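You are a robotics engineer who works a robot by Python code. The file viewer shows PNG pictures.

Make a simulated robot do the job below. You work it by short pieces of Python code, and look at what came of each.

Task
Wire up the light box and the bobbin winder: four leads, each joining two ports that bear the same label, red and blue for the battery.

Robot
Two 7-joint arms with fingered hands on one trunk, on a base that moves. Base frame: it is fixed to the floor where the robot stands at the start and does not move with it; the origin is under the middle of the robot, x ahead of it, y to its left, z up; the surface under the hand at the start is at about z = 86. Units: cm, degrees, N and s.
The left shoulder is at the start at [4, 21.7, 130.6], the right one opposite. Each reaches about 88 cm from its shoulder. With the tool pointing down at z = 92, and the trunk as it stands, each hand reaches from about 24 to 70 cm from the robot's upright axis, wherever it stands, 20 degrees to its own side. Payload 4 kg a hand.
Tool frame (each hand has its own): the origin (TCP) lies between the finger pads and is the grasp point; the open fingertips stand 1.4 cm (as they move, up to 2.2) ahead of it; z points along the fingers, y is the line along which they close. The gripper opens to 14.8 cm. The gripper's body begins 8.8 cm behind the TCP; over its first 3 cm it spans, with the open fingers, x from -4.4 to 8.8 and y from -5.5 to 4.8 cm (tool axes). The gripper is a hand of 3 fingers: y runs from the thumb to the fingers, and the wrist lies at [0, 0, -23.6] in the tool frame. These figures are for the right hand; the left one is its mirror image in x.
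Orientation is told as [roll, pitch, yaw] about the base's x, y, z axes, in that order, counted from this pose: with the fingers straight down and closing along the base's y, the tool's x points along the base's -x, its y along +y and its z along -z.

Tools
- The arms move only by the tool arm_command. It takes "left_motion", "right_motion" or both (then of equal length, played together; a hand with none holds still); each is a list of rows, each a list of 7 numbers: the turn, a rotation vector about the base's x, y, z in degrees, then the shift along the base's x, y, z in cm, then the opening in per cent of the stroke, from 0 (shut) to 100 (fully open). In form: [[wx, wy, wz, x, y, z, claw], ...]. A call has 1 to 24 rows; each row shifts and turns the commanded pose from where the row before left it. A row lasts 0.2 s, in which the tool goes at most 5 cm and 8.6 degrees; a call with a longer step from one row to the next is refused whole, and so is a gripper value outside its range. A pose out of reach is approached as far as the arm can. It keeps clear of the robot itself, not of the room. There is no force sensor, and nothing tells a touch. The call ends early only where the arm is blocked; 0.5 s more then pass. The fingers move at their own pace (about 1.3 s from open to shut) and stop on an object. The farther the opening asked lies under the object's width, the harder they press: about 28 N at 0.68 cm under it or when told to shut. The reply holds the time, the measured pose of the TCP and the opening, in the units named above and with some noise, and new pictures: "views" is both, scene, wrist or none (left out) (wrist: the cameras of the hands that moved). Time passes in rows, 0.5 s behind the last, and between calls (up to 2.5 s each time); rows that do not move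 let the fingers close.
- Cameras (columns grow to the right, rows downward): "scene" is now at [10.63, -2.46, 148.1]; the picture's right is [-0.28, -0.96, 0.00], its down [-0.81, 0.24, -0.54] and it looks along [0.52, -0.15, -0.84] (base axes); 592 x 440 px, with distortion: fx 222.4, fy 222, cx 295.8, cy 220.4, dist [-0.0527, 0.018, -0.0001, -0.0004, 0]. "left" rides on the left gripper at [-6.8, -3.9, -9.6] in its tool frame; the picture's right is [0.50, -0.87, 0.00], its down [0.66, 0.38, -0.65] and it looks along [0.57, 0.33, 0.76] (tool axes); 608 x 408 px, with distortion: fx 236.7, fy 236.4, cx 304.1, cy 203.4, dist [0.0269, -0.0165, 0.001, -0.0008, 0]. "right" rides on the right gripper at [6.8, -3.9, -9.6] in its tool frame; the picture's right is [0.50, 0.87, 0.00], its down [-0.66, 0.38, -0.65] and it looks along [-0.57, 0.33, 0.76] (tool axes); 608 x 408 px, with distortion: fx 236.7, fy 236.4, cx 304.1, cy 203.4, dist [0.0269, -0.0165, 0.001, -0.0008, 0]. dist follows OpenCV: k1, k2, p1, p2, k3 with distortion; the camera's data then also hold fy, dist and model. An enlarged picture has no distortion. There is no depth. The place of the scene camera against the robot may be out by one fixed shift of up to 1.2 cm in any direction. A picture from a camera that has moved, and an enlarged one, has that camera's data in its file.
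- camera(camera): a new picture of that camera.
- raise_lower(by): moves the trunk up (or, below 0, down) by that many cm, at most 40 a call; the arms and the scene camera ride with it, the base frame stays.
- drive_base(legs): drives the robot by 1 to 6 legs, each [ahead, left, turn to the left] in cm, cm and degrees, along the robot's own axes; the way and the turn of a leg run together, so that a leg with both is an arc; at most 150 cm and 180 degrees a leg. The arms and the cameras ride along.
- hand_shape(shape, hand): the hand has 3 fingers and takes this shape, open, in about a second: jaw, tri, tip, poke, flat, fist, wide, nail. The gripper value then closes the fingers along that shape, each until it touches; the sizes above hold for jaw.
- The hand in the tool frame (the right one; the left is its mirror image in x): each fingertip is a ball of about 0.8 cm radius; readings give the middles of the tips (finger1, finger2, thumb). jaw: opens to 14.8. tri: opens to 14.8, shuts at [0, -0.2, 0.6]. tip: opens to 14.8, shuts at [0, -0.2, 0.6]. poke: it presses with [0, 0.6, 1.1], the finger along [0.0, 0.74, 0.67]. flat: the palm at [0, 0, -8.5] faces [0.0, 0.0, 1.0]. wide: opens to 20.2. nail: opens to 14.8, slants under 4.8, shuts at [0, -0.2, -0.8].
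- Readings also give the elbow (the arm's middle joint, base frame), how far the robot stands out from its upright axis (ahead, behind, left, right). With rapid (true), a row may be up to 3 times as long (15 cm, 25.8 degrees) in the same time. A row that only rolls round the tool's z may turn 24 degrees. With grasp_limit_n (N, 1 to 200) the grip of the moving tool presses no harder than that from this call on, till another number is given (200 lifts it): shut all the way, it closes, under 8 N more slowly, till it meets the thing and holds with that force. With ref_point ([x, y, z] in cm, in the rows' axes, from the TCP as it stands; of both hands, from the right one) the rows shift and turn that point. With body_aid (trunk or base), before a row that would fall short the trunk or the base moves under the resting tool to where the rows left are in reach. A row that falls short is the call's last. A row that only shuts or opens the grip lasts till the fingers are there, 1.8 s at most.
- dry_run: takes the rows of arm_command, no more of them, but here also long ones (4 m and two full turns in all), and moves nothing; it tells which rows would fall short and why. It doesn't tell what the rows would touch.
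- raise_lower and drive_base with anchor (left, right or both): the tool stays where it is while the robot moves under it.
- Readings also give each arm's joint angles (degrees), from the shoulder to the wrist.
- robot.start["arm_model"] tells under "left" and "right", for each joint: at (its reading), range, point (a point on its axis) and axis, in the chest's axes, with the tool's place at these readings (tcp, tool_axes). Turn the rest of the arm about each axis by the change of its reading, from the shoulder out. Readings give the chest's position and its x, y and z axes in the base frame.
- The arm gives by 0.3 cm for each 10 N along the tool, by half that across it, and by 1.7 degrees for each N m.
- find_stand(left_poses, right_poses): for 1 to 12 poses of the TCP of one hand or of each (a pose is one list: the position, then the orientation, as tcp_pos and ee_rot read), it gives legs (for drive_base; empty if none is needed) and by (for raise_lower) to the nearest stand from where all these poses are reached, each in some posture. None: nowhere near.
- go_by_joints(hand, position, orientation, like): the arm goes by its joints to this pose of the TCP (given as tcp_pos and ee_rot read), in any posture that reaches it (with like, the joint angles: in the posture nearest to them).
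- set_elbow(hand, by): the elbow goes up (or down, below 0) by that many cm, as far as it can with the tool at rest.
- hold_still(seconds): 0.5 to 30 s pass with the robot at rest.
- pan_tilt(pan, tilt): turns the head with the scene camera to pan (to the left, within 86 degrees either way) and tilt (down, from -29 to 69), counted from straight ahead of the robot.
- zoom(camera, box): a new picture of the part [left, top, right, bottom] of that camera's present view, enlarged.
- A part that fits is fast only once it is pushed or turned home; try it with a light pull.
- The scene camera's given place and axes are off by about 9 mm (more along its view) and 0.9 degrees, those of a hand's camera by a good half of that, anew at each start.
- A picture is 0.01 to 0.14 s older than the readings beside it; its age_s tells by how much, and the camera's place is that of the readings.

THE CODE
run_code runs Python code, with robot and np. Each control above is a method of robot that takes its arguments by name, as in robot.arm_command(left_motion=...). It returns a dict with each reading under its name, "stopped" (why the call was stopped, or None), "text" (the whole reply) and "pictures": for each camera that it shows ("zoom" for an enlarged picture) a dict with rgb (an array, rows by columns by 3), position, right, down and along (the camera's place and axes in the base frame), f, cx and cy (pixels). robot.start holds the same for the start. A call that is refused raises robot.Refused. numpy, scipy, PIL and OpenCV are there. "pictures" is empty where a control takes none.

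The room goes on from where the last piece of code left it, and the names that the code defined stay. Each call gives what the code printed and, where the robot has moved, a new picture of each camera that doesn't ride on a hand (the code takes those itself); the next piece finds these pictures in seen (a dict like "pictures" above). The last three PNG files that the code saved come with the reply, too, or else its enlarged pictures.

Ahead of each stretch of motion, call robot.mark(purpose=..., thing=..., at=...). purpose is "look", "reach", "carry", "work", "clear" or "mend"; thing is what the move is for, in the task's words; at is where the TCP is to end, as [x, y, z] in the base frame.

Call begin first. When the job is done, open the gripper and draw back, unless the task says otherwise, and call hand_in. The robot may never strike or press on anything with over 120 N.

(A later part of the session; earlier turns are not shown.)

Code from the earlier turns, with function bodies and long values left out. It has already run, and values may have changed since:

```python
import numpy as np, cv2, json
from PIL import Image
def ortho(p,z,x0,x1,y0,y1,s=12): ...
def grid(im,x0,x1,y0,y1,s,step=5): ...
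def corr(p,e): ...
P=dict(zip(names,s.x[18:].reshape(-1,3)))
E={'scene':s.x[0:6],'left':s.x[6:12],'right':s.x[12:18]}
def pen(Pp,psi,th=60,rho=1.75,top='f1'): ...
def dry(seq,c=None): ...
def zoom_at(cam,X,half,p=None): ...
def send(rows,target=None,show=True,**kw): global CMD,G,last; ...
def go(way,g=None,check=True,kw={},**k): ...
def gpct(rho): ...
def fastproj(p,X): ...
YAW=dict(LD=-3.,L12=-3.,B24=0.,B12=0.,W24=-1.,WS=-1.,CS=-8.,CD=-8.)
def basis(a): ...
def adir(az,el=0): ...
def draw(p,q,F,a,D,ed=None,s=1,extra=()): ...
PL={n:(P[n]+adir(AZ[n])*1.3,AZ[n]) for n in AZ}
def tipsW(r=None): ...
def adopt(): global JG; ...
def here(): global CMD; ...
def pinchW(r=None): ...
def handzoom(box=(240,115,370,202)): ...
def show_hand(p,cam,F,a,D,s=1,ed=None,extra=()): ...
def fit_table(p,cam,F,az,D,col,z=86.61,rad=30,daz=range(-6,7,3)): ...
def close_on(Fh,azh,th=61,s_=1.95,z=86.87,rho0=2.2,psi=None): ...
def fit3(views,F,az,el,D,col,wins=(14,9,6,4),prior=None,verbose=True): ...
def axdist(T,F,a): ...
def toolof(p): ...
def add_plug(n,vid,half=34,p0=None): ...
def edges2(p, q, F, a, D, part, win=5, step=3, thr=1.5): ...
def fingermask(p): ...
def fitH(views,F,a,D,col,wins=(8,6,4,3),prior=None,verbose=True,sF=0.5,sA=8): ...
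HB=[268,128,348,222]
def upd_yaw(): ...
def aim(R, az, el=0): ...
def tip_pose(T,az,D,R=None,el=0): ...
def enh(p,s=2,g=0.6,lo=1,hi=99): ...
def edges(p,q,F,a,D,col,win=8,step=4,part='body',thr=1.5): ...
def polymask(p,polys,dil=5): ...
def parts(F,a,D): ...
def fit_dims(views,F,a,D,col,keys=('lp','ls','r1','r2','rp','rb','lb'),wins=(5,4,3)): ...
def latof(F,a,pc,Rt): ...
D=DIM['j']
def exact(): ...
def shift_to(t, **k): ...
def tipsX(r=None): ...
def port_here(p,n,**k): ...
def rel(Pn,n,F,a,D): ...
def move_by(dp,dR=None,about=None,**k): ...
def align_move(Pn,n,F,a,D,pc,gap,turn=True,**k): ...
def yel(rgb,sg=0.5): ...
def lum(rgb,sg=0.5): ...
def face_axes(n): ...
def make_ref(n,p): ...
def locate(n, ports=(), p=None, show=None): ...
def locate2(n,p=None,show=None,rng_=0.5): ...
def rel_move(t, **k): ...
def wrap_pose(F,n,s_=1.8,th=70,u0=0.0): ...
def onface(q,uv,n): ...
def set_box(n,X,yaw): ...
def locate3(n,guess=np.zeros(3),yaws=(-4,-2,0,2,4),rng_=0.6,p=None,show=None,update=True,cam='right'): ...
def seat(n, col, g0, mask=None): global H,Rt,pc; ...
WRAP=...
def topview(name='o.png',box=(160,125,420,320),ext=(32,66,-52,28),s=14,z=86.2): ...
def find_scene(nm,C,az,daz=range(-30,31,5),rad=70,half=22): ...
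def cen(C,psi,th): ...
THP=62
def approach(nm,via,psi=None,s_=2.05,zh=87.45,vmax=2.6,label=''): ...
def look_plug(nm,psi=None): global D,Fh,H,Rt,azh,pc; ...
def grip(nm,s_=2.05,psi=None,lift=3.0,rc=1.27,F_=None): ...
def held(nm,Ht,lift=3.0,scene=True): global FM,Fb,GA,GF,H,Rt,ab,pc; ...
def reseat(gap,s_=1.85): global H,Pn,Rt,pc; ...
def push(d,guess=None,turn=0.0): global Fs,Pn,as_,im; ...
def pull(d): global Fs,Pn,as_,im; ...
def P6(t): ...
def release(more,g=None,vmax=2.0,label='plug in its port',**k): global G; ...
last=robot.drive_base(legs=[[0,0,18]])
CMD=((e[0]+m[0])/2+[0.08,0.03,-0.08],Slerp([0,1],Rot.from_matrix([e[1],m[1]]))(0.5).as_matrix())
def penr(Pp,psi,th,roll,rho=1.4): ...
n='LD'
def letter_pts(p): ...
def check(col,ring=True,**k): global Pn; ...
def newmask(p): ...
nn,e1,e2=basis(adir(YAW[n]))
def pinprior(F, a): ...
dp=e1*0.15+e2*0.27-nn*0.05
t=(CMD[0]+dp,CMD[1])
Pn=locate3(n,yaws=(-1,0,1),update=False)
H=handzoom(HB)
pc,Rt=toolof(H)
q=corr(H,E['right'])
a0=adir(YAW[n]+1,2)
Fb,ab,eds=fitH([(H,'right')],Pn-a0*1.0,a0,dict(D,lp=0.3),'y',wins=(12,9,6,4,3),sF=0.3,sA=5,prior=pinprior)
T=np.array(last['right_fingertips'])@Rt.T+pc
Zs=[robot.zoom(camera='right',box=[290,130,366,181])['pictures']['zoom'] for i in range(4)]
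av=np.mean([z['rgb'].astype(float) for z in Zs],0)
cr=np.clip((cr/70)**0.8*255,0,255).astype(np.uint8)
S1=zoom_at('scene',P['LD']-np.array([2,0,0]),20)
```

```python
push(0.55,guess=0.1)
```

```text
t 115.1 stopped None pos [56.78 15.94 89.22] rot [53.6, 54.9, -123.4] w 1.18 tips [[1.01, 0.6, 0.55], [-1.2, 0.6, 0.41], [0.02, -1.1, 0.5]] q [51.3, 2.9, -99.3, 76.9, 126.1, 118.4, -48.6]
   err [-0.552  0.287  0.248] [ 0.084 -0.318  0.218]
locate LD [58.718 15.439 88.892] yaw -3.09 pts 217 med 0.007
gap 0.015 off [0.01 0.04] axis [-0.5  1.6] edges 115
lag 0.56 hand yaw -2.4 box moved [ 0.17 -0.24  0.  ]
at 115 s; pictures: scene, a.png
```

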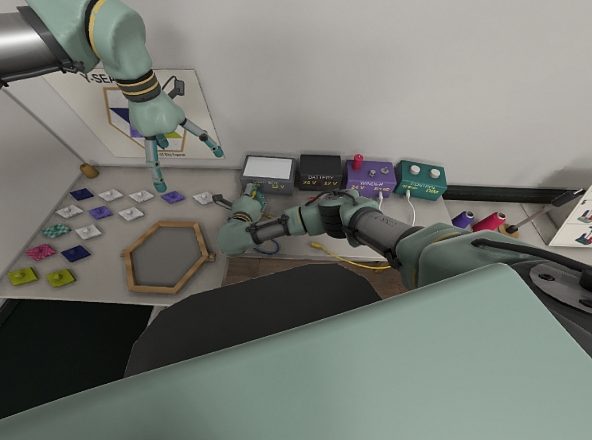

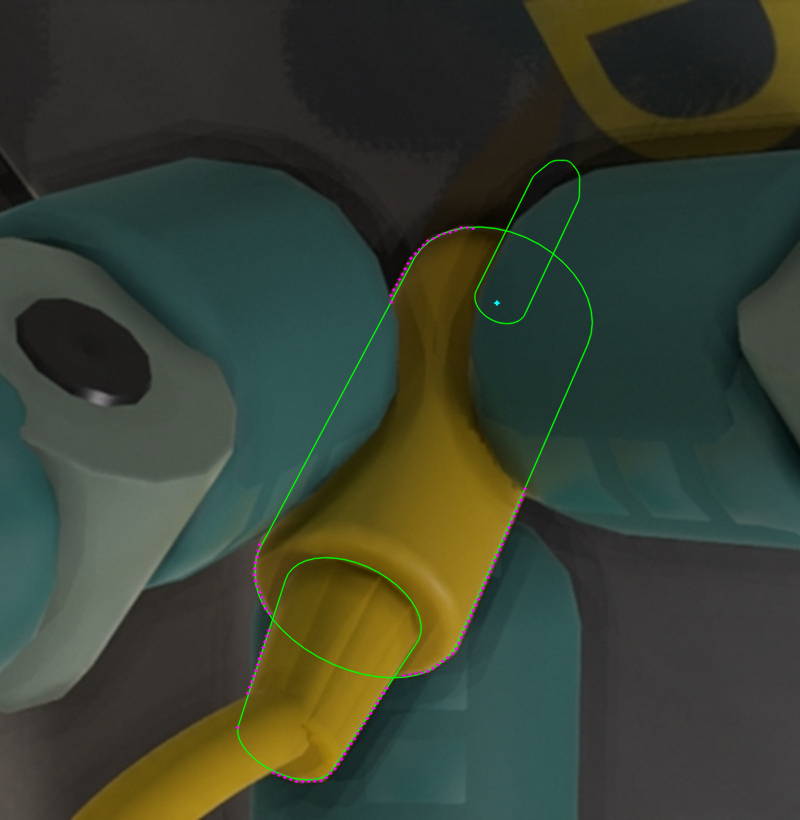

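```python
pull(0.8)
```

```text
t 116.7 stopped None pos [56.66 15.76 89.09] rot [53.7, 54.9, -123.3] w 1.18 tips [[1.03, 0.56, 0.55], [-1.05, 0.62, 0.47], [0.02, -1.1, 0.5]] q [51.2, 2.9, -99.5, 77.5, 125.2, 119.7, -49.2]
   err [0.127 0.064 0.118] [ 0.053 -0.366  0.236]
locate LD [58.748 15.582 88.813] yaw -3.28 pts 220 med 0.005
gap 0.065 off [0.02 0.07] axis [0.5 1.2] edges 118
lag -0.12
at 117 s; pictures: scene, a.png
```

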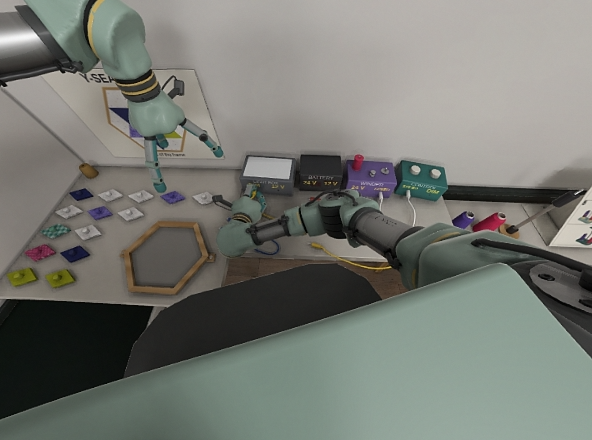

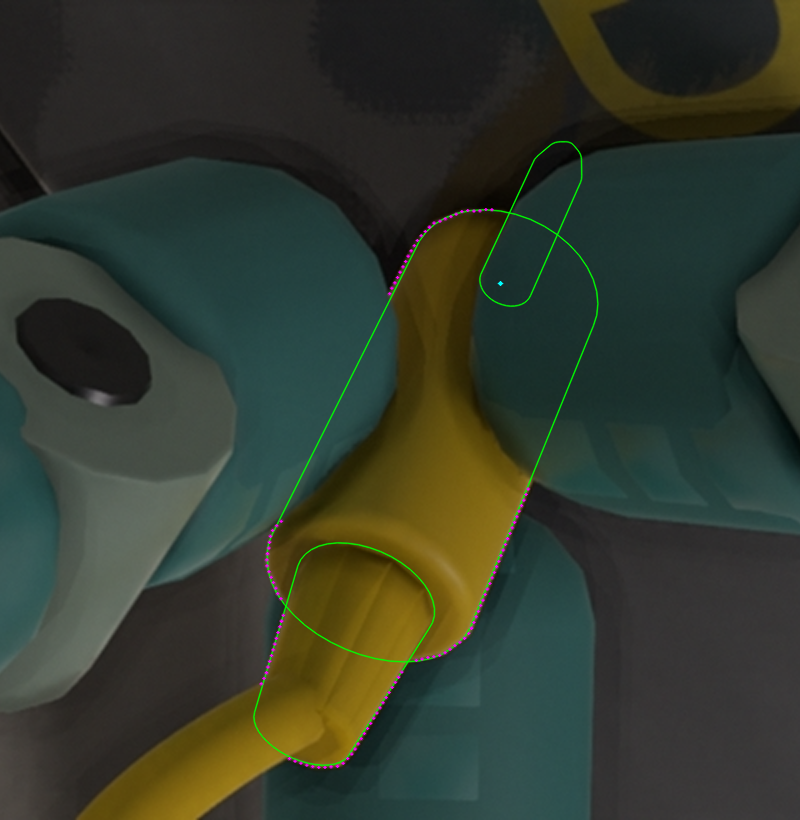

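```python
Lf=robot.camera(camera='left')['pictures']['left']; Image.fromarray(cv2.resize(Lf['rgb'],None,fx=2.2,fy=2.2,interpolation=cv2.INTER_CUBIC)).save('a.png')
Z=robot.zoom(camera='scene',box=[220,140,450,311])['pictures']['zoom']; Image.fromarray(cv2.resize(Z['rgb'],None,fx=2.2,fy=2.2,interpolation=cv2.INTER_CUBIC)).save('b.png')
Hf=robot.camera(camera='right')['pictures']['right']; Image.fromarray(cv2.resize(Hf['rgb'],None,fx=2.2,fy=2.2,interpolation=cv2.INTER_CUBIC)).save('c.png')
print(last['text'])
```

```text
time_s: 116.7
left_tcp_pos: [46.81, 27.52, 112.68]
left_ee_rot: [0.1, 0.0, 18.2]
left_grip_width: 14.77
left_shape: jaw
left_fingertips: [[-7.05, 4.13, 0.52], [7.14, 4.15, 0.66], [0.02, -8.16, 0.59]]
left_joint angles: [100.7, 26.0, -95.7, 90.4, -115.1, 108.0, -60.6]
left_elbow: [24.77, 45.04, 136.59]
right_tcp_pos: [56.66, 15.76, 89.09]
right_ee_rot: [53.7, 54.9, -123.3]
right_grip_width: 1.18
right_shape: jaw
right_fingertips: [[1.03, 0.56, 0.55], [-1.05, 0.62, 0.47], [0.02, -1.1, 0.5]]
right_joint angles: [51.2, 2.9, -99.5, 77.5, 125.2, 119.7, -49.2]
right_elbow: [37.31, -9.63, 106.95]
right joints allow a turn about the tool's z of: [240.0, -150.0]
trunk travel left (down, up): [-47.5, 3.0]
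robot x, y, heading: [0.17, 0.28, 18.0]
stands out: [62.6, 27.6, 41.9, 27.8]
chest position: [0.55, 0.13, 130.56]
chest axes: [[0.9503, 0.3113, -0.0046], [-0.3113, 0.9503, -0.0009], [0.0041, 0.0023, 1.0]]
head pan, tilt: [-16.3, 57.2]
at 117 s; pictures: a.png, b.png, c.png
```

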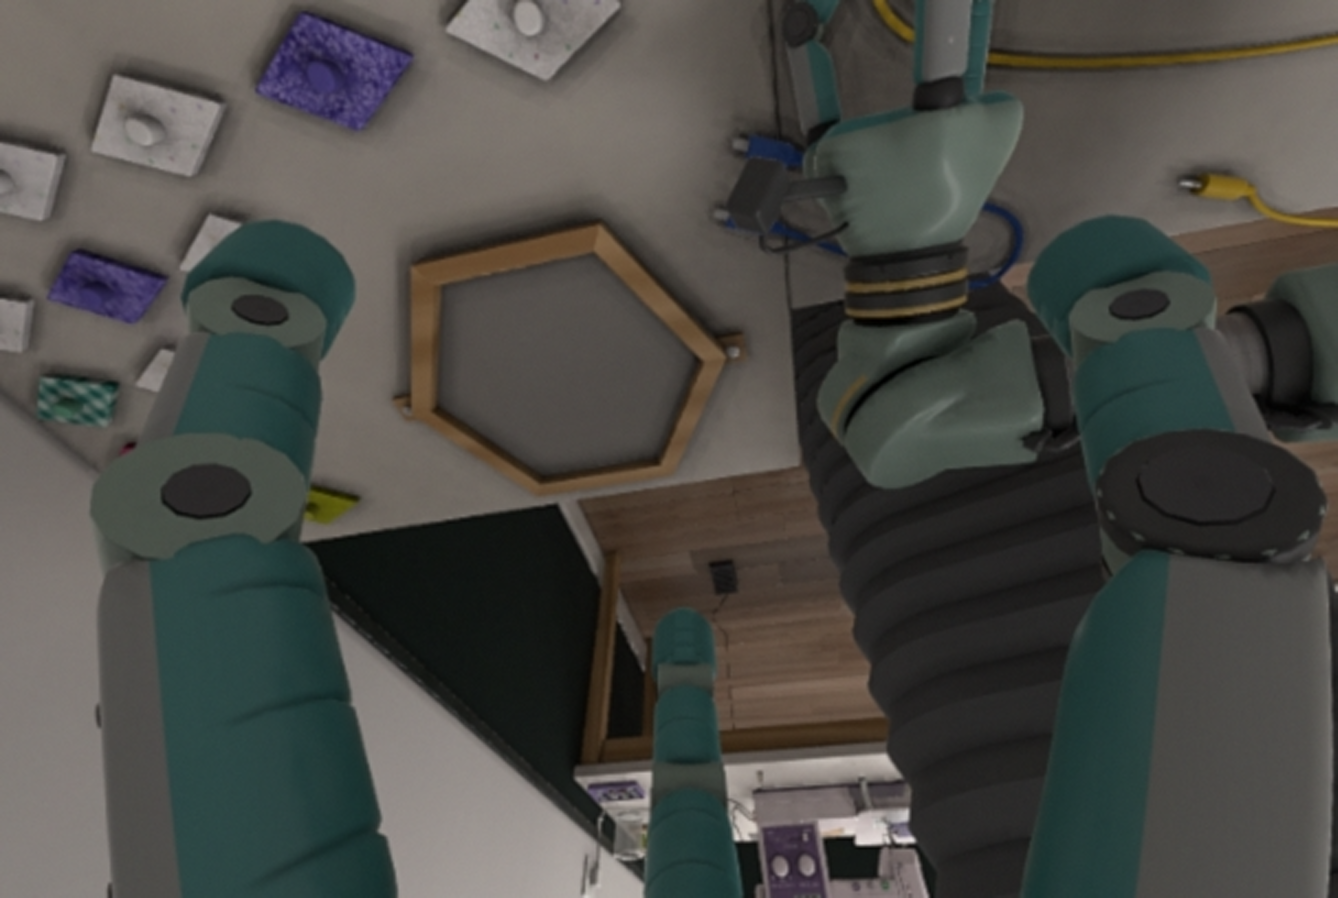

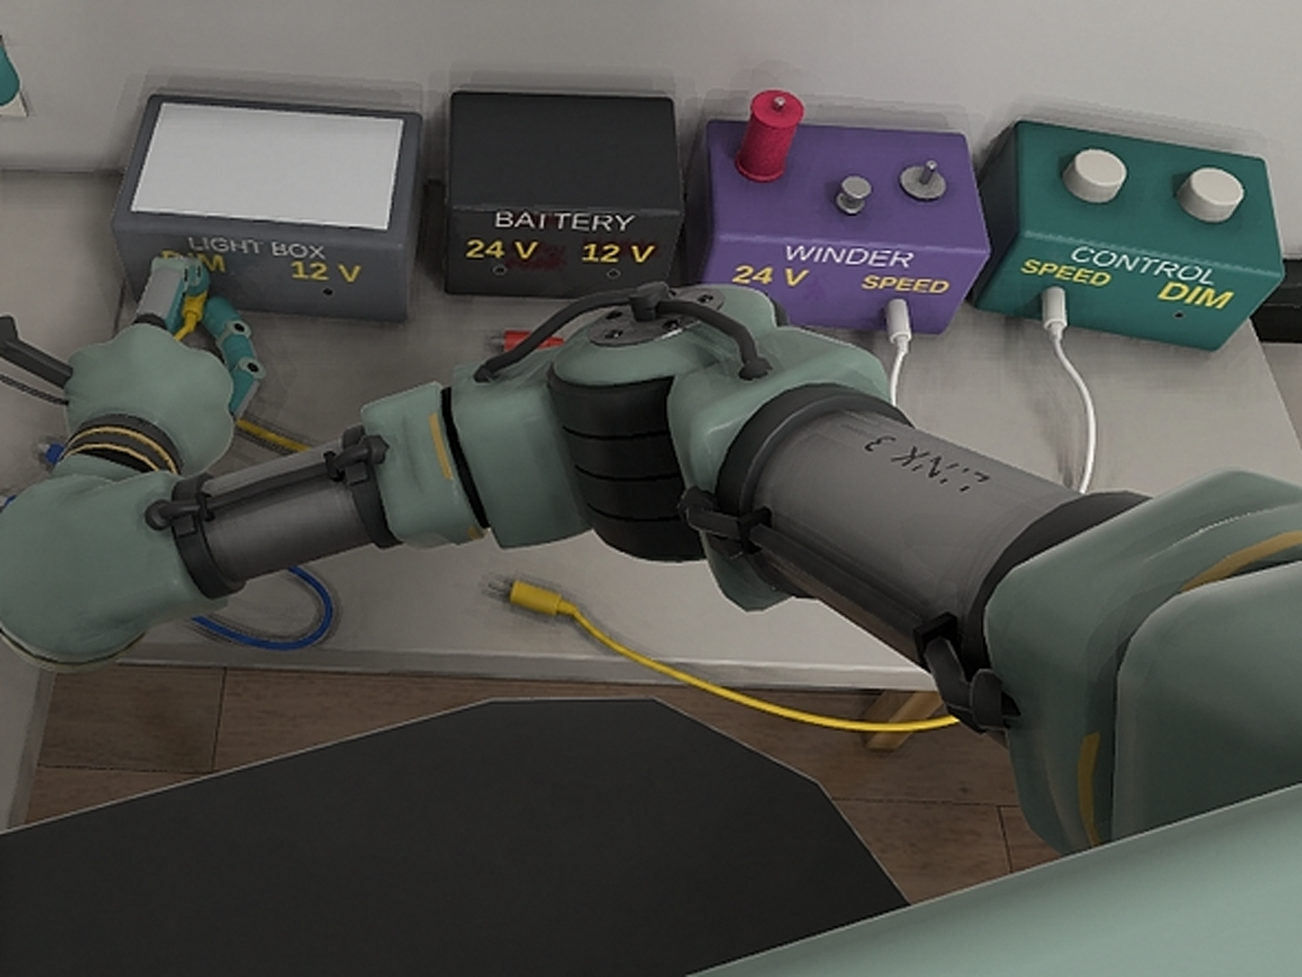

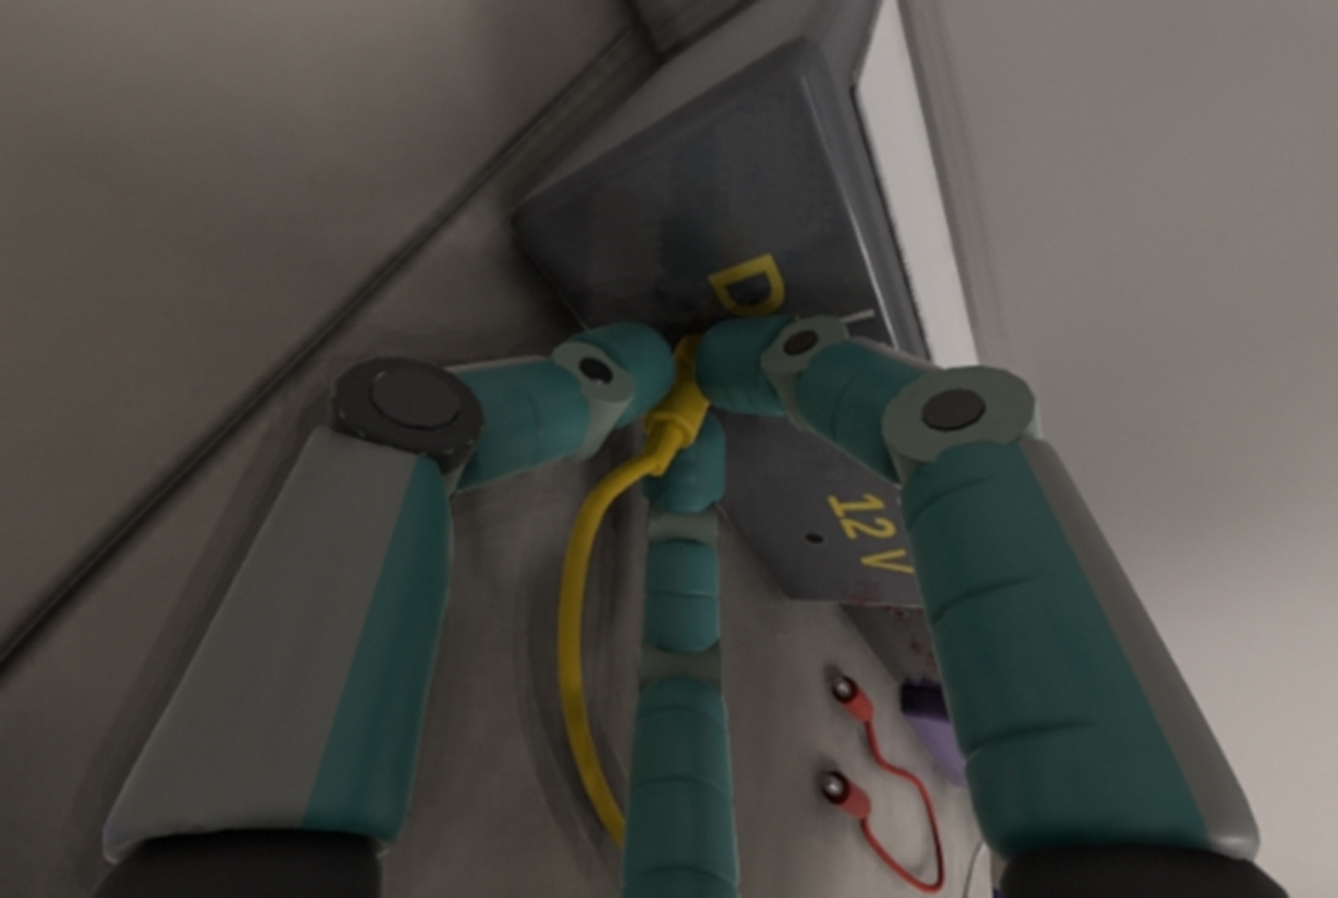

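```python
im=find_scene('y2',[40,-5],78); Image.fromarray(im).save('a.png')
S0=robot.start['pictures']['scene']; ext=(28,66,-52,28); s=14
Image.fromarray(grid(ortho(corr(S0,E['scene']),86.2,*ext,s),*ext,s)).save('b.png')
topview('c.png',box=(200,130,470,330),ext=ext)
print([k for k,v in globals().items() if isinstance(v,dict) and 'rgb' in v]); print(PL)
```

```text
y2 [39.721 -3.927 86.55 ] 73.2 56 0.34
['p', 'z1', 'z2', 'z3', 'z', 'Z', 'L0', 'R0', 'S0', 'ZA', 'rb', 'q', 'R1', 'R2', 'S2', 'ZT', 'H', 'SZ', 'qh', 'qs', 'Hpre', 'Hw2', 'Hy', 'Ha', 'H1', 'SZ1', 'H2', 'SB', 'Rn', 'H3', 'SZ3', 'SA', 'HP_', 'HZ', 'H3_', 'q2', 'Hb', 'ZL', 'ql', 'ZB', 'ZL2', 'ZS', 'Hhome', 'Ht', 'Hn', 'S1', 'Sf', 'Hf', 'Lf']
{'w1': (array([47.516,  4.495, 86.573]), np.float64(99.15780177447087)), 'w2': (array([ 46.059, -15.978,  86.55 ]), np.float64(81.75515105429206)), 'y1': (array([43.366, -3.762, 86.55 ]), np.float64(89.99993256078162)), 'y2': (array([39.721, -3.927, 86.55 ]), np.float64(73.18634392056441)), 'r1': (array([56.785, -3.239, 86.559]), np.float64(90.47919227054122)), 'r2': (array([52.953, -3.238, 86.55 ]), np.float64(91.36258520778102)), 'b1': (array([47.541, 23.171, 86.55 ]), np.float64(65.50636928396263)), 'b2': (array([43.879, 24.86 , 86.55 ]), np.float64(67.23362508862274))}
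at 117 s; pictures: a.png, b.png, c.png
```

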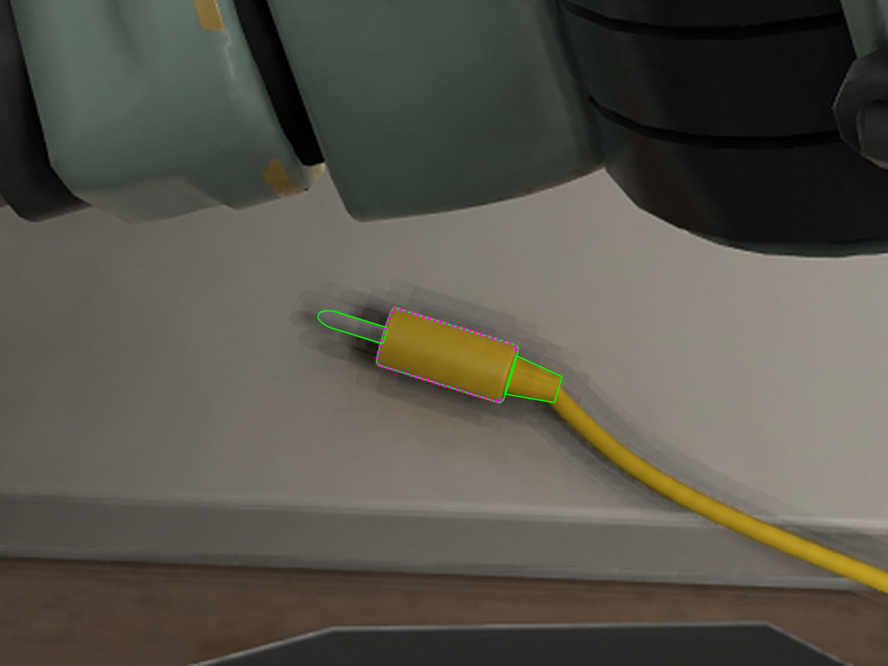

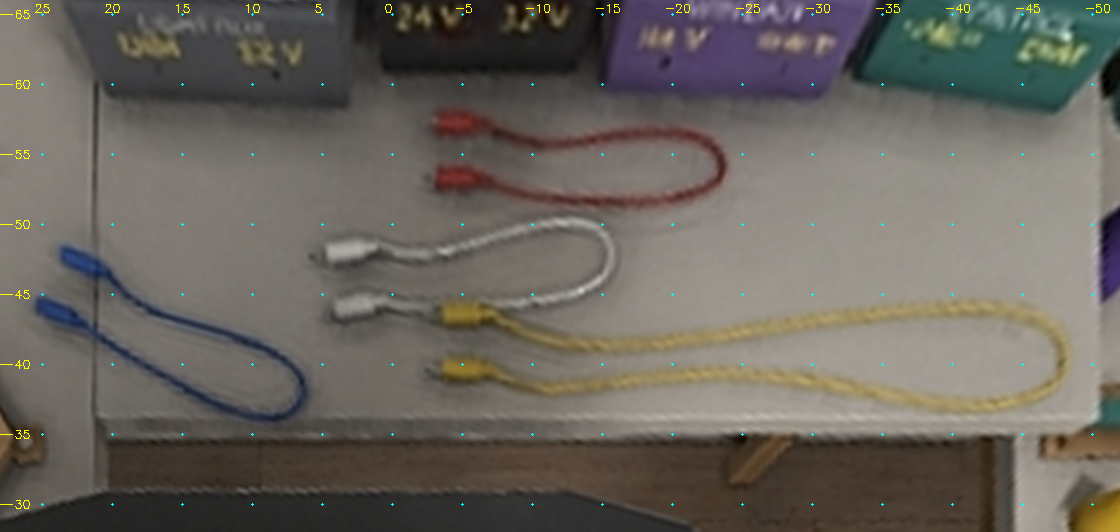

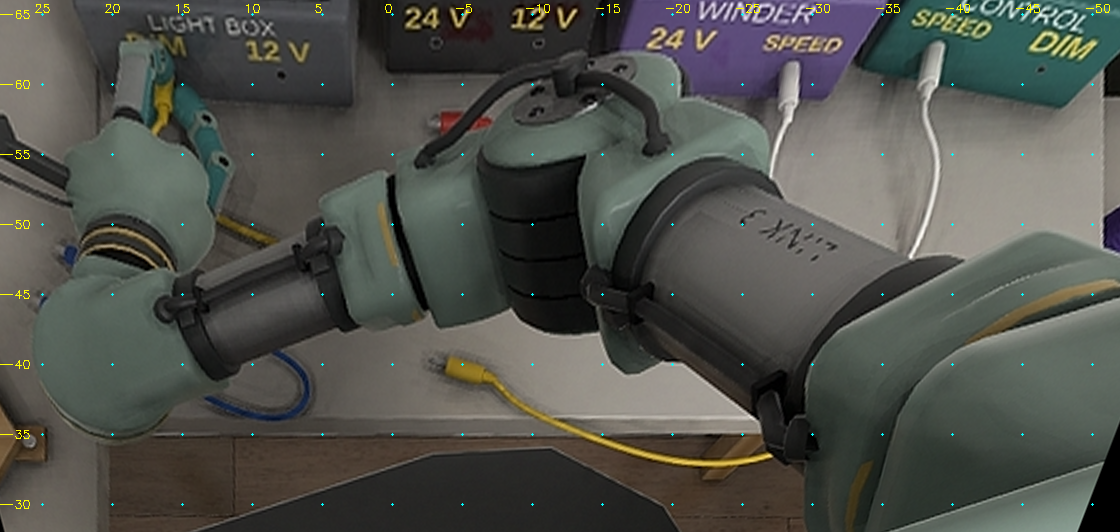

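```python
nn=adir(YAW[n]); c=CMD[0]+CMD[1]@[0,0,.6]
F,az=PL['y2']; a=adir(az); Pp_=F-2.05*a
seq=[cen(c-nn*1.5+[0,0,1.2],YAW[n],66),cen(c-nn*4+[0,0,4.5],YAW[n]+3,60),cen([46,6,95],35,58),pen(np.array([Pp_[0],Pp_[1],89.65])-a,az,THP,rho=2.2),pen([Pp_[0],Pp_[1],87.45],az,THP,rho=2.2),pen([Pp_[0],Pp_[1],86.6],az,THP,rho=1.85),
     cen([41,-15,95],60,62),cen([47,-35,96],20,62),cen([54,-43,90],-10,62),cen([57.5,-43.9,88.95],-10.5,70)]
print(dry(seq,CMD))
```

```text
every row is in reach
right fingertips at the last pose, as now bent (base frame): [[57.8, -44.0, 90.1], [56.9, -44.9, 88.5], [57.3, -43.0, 88.4]]
at 117 s; pictures: scene
```

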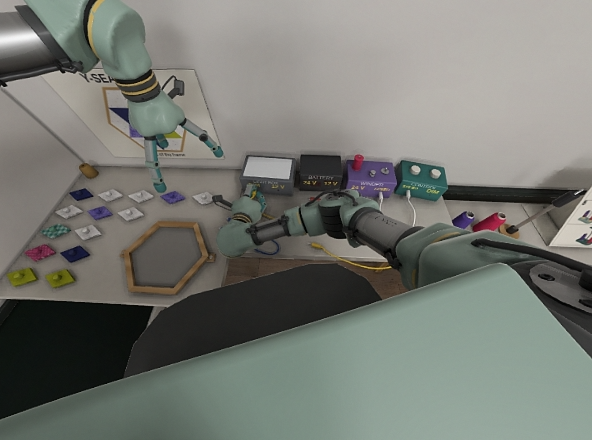

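```python
r=release([],label='yellow plug in the light box DIM port',vmax=2.0)
if r is not None and not r['stopped']:
    LABEL='second yellow plug'; COL='y'
    r=approach('y2',[cen([46,6,95],35,58)],label=LABEL,vmax=3.0)
    if r is not None: look_plug('y2'); topview('b.png',box=(200,130,470,330),ext=(28,66,-52,28))
```

```text
t 119.6 stopped None pos [52.62 15.85 93.51] rot [40.9, 48.5, -131.0] w 2.63 tips [[1.89, 1.08, 0.64], [-1.98, 1.06, 0.6], [0.01, -2.12, 0.59]] q [58.0, 5.9, -98.8, 96.1, 130.6, 134.5, -61.5]
   err [ 0.038 -0.052 -0.054] [-0.071  0.056  0.168]
t 124.0 stopped None pos [39.2  -6.02 88.58] rot [43.2, 50.2, -55.8] w 2.63 tips [[1.89, 1.08, 0.64], [-1.98, 1.06, 0.6], [-0.03, -2.17, 0.63]] q [40.0, 68.0, -100.4, 119.0, 98.3, 17.2, -1.0]
   err [ 0.076 -0.118 -0.123] [0.254 0.203 0.16 ]
hand view [39.635 -3.747 86.55 ] 73.8 71 0.37 scene [39.721 -3.927 86.55 ] 73.2
[[-0.861 -0.212  3.755  3.761]
 [-2.427 -2.086  0.829  2.245]
 [-2.384  1.725  0.848  1.922]]
at 124 s; pictures: scene, a.png, b.png
```

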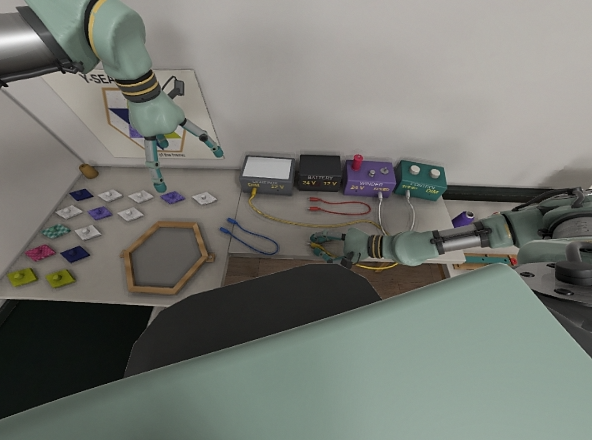

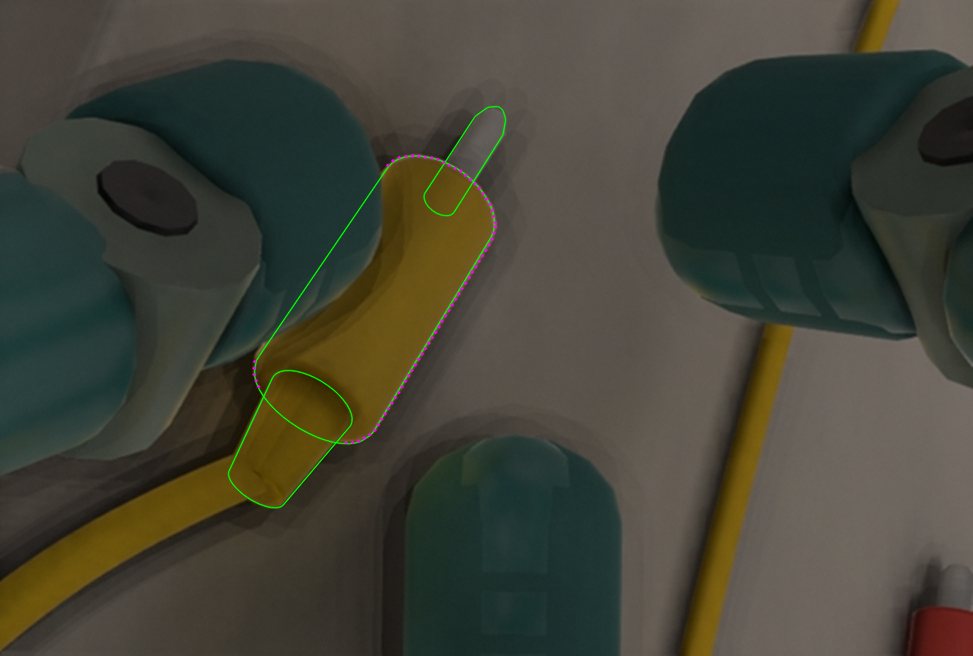

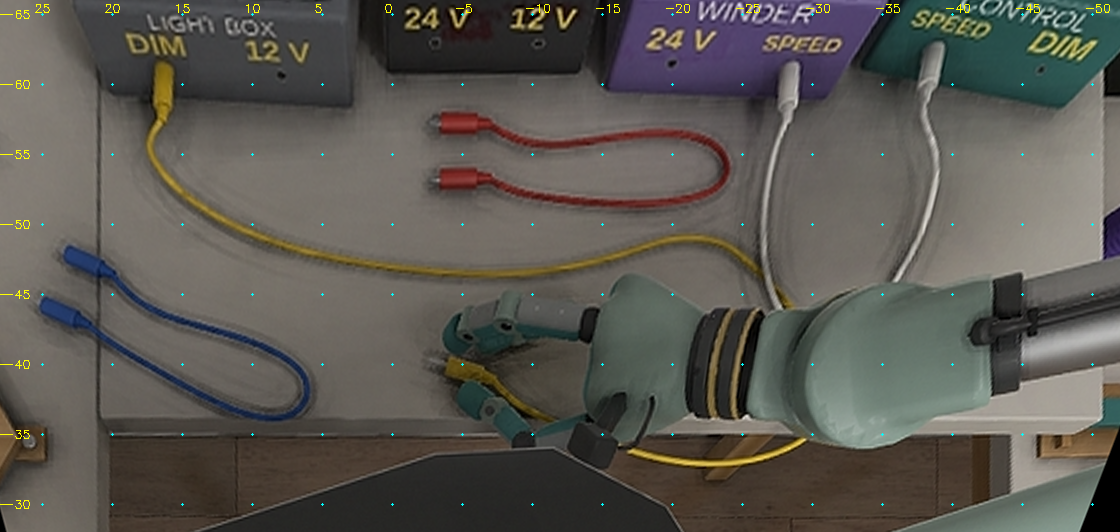

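```python
Ht=grip('y2',s_=2.0)
held('y2',Ht)
```

```text
t 127.3 stopped None pos [38.97 -5.64 87.63] rot [43.2, 50.3, -55.2] w 1.16 tips [[0.62, 0.28, 0.21], [-1.01, 0.85, 0.6], [-0.02, -1.34, 0.52]] q [38.7, 66.8, -99.6, 117.1, 94.4, 16.8, 2.5]
   err [-0.115  0.076 -0.048] [0.334 0.262 0.129]
t 129.3 stopped None pos [39.16 -5.65 91.03] rot [43.2, 50.3, -55.2] w 1.29 tips [[0.61, 0.39, 0.34], [-1.06, 0.73, 0.61], [-0.01, -1.43, 0.49]] q [44.5, 69.8, -102.9, 123.0, 107.5, 16.4, -8.3]
   err [0.075 0.066 0.052] [0.334 0.262 0.129]
fit [39.755 -3.736 89.725 71.981 -0.379] [{'body': (61, 0.43), 'pin': (27, 1.53), 'rel': (44, 0.92)}] sd [0.016 0.014 0.017 0.213 0.279]
lat -0.056192399413828045 GF [-0.019 -0.003  2.524] GA [0.385 0.257 0.886]
[[-1.592 -0.083  1.667  1.669]
 [-1.909 -1.215  0.404  1.281]
 [-2.166  1.174  0.322  1.217]]
at 129 s; pictures: scene, a.png
```

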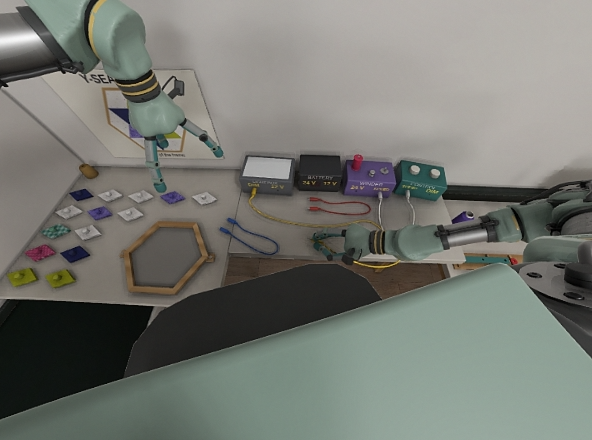

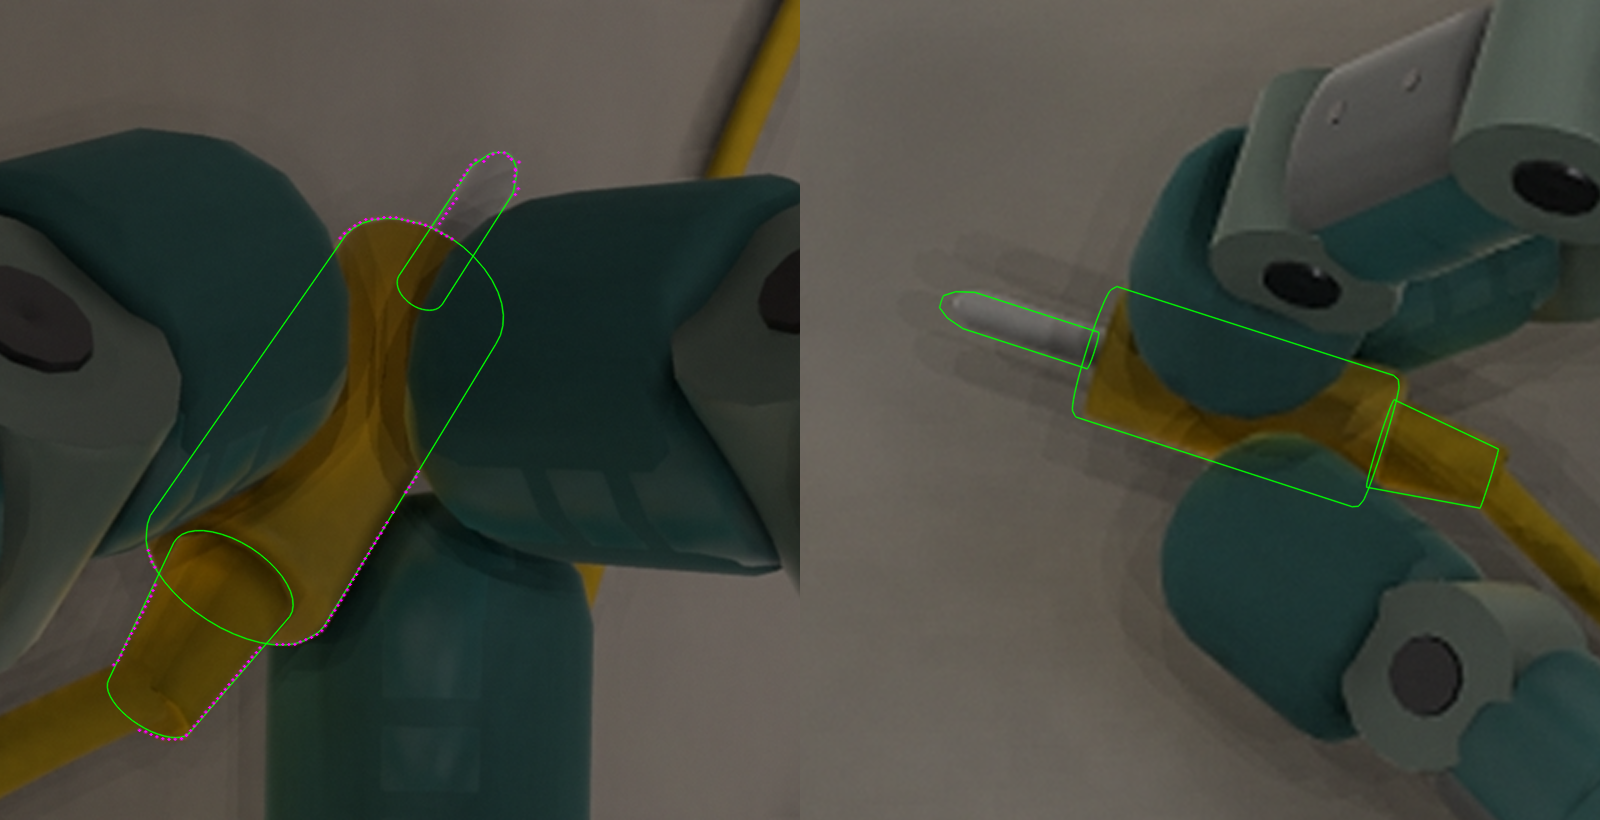

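```python
n='CD'; nn,e1,e2=basis(adir(YAW[n])); print(P[n],YAW[n])
way=[tip_pose([42.5,-12,93.5],60,D),tip_pose([47,-31,94.5],22,D),tip_pose(P[n]-nn*5.5+[0,0,1.8],YAW[n]+1,D),tip_pose(P[n]-nn*0.6,YAW[n],D)]
robot.mark(purpose='carry',thing='second yellow plug to the control DIM port',at=[float(v) for v in way[-1][0]])
r=go(way,vmax=3.0,wmax=6.5)
if r is not None: check('y')
```

```text
[ 58.807 -44.082  88.951] -10.614221684811245
t 133.3 stopped None pos [ 54.56 -43.51  90.13] rot [43.6, 50.2, -137.5] w 1.3 tips [[0.61, 0.39, 0.34], [-1.1, 0.76, 0.55], [-0.01, -1.43, 0.49]] q [33.2, 84.3, -96.1, 109.1, 125.8, 68.0, 0.3]
   err [-0.079 -0.148 -0.004] [0.127 0.041 0.232]
locate CD [ 58.71  -44.046  88.912] yaw -10.42 pts 252 med 0.006
moved in hand [-0.009 -0.01   0.001] [-0.317 -0.078  0.159] 134
tip (ahead,left,up), axis (left,up): [-0.678 -0.183  0.035] [ 0.08  -0.559]
ring True 0.263 5.2 -> [-0.671 -0.18   0.042] [ 0.08  -0.559]
at 133 s; pictures: scene, a.png
```

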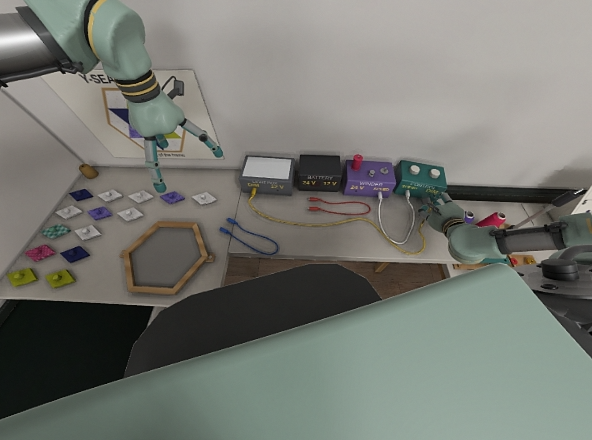

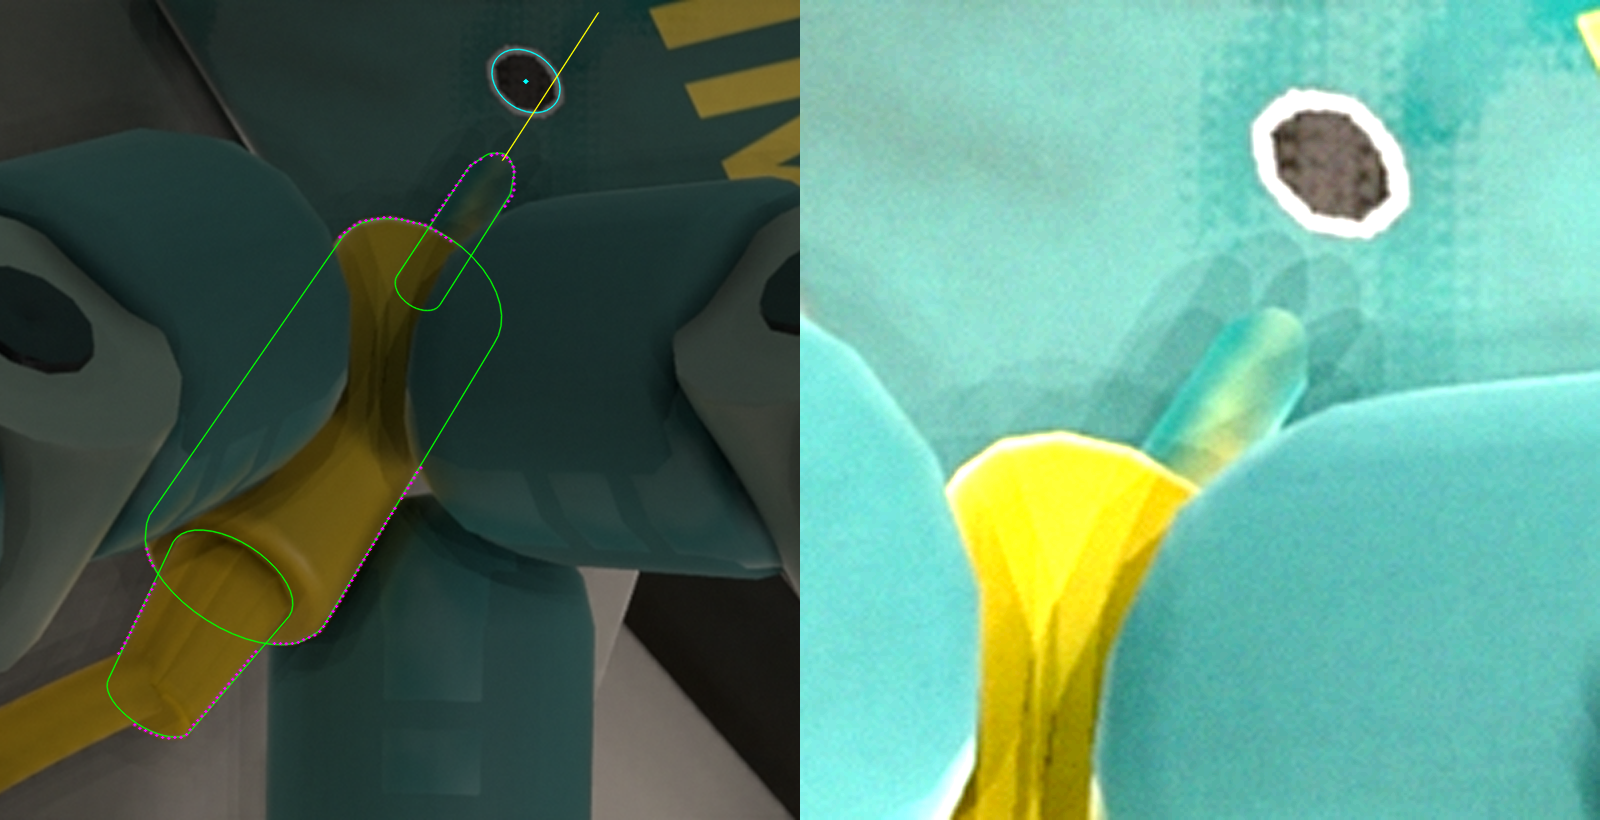

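```python
robot.mark(purpose='work',thing='second yellow plug into the control DIM port',at=[float(v) for v in CMD[0]+nn*2.1])
align_move(Pn,n,Fb,ab,D,pc,0.17,turn=True,vmax=0.25,wmax=1,nmin=3)
check('y')
```

```text
t 134.8 stopped None pos [ 55.22 -43.39  89.95] rot [44.7, 50.5, -137.2] w 1.3 tips [[0.61, 0.39, 0.34], [-1.1, 0.76, 0.55], [-0.01, -1.43, 0.49]] q [39.6, 83.4, -102.7, 108.6, 125.9, 69.7, 0.0]
   err [ 0.066 -0.12  -0.107] [-0.083 -0.106 -0.234]
locate CD [ 58.924 -44.091  88.787] yaw -10.51 pts 263 med 0.005
moved in hand [ 0.005 -0.003 -0.009] [-0.002  0.044 -0.012] 135
tip (ahead,left,up), axis (left,up): [-0.155  0.03   0.046] [-0.467  0.192]
ring True 0.262 4.4 -> [-0.147  0.037  0.051] [-0.467  0.192]
at 135 s; pictures: scene, a.png
```

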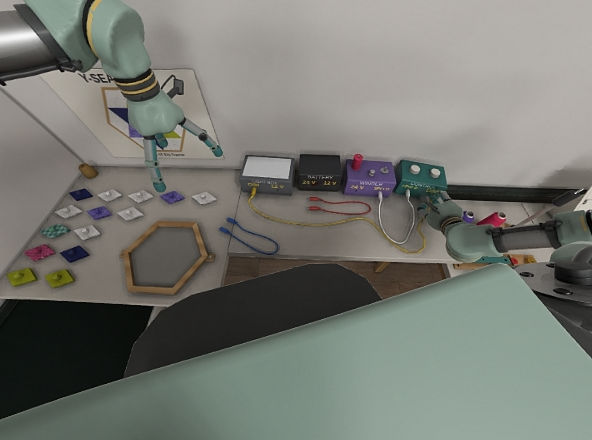

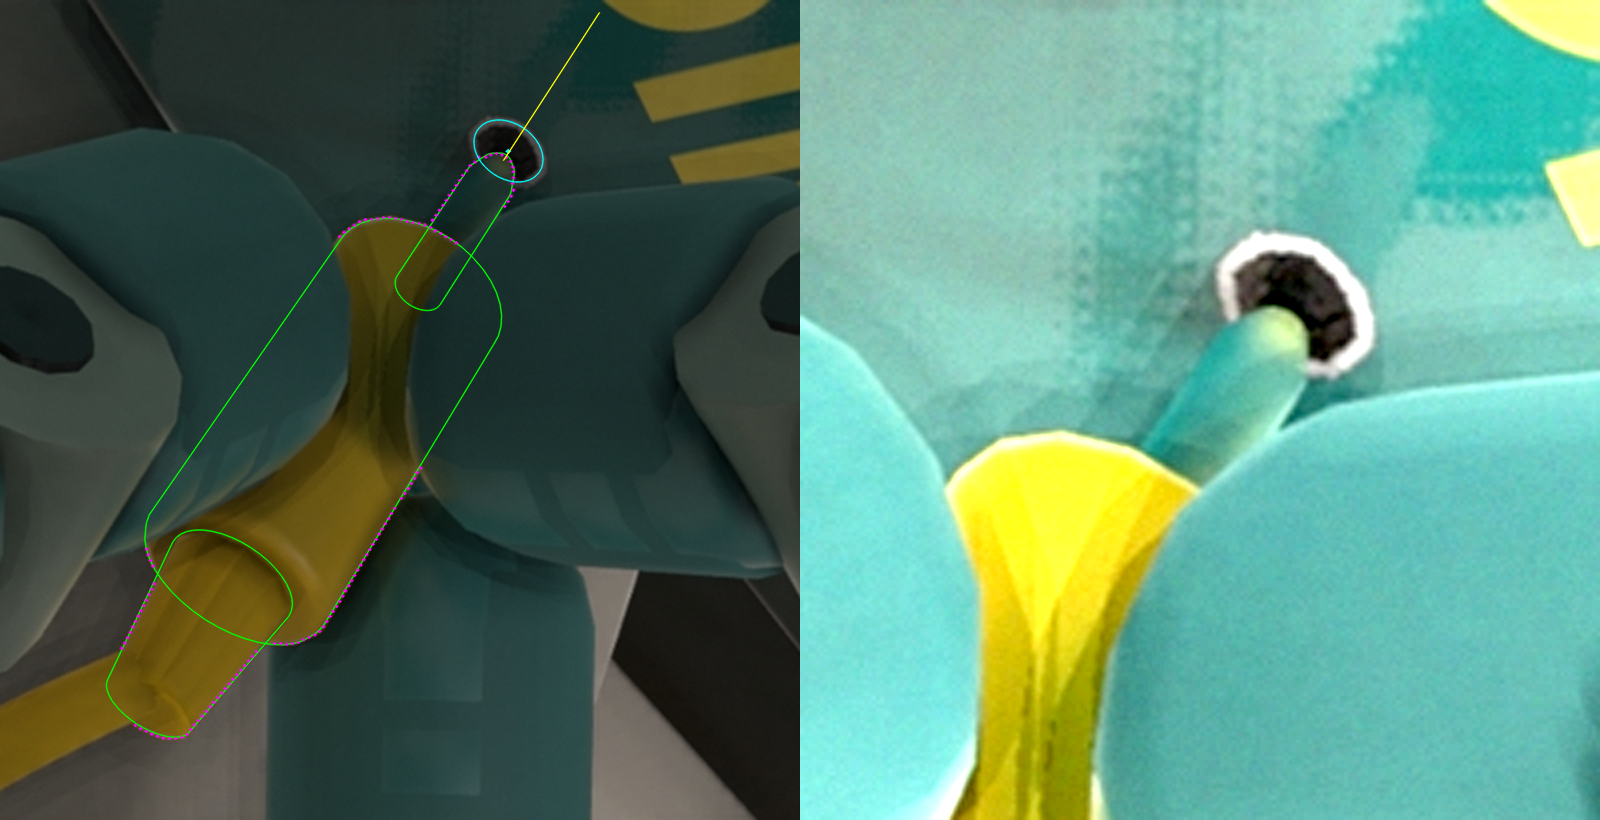

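```python
move_by(nn*0.85-e2*0.04-e1*0.02,vmax=0.25,nmin=4)
check('y',pin=False,ring=False)
```

```text
t 136.6 stopped None pos [ 55.73 -43.6   90.07] rot [44.4, 50.4, -137.4] w 1.15 tips [[0.36, 0.18, 0.17], [-0.95, 0.78, 0.59], [-0.08, -1.33, 0.59]] q [40.0, 83.2, -102.2, 107.5, 127.0, 68.0, 0.3]
   err [-0.255 -0.153  0.053] [-0.011  0.097 -0.203]
locate CD [ 58.894 -44.066  88.85 ] yaw -10.52 pts 252 med 0.005
moved in hand [ 0.074  0.006 -0.18 ] [ 0.664 -0.726 -0.084] 100
tip (ahead,left,up), axis (left,up): [0.351 0.079 0.092] [0.511 0.279]
at 137 s; pictures: scene, a.png
```

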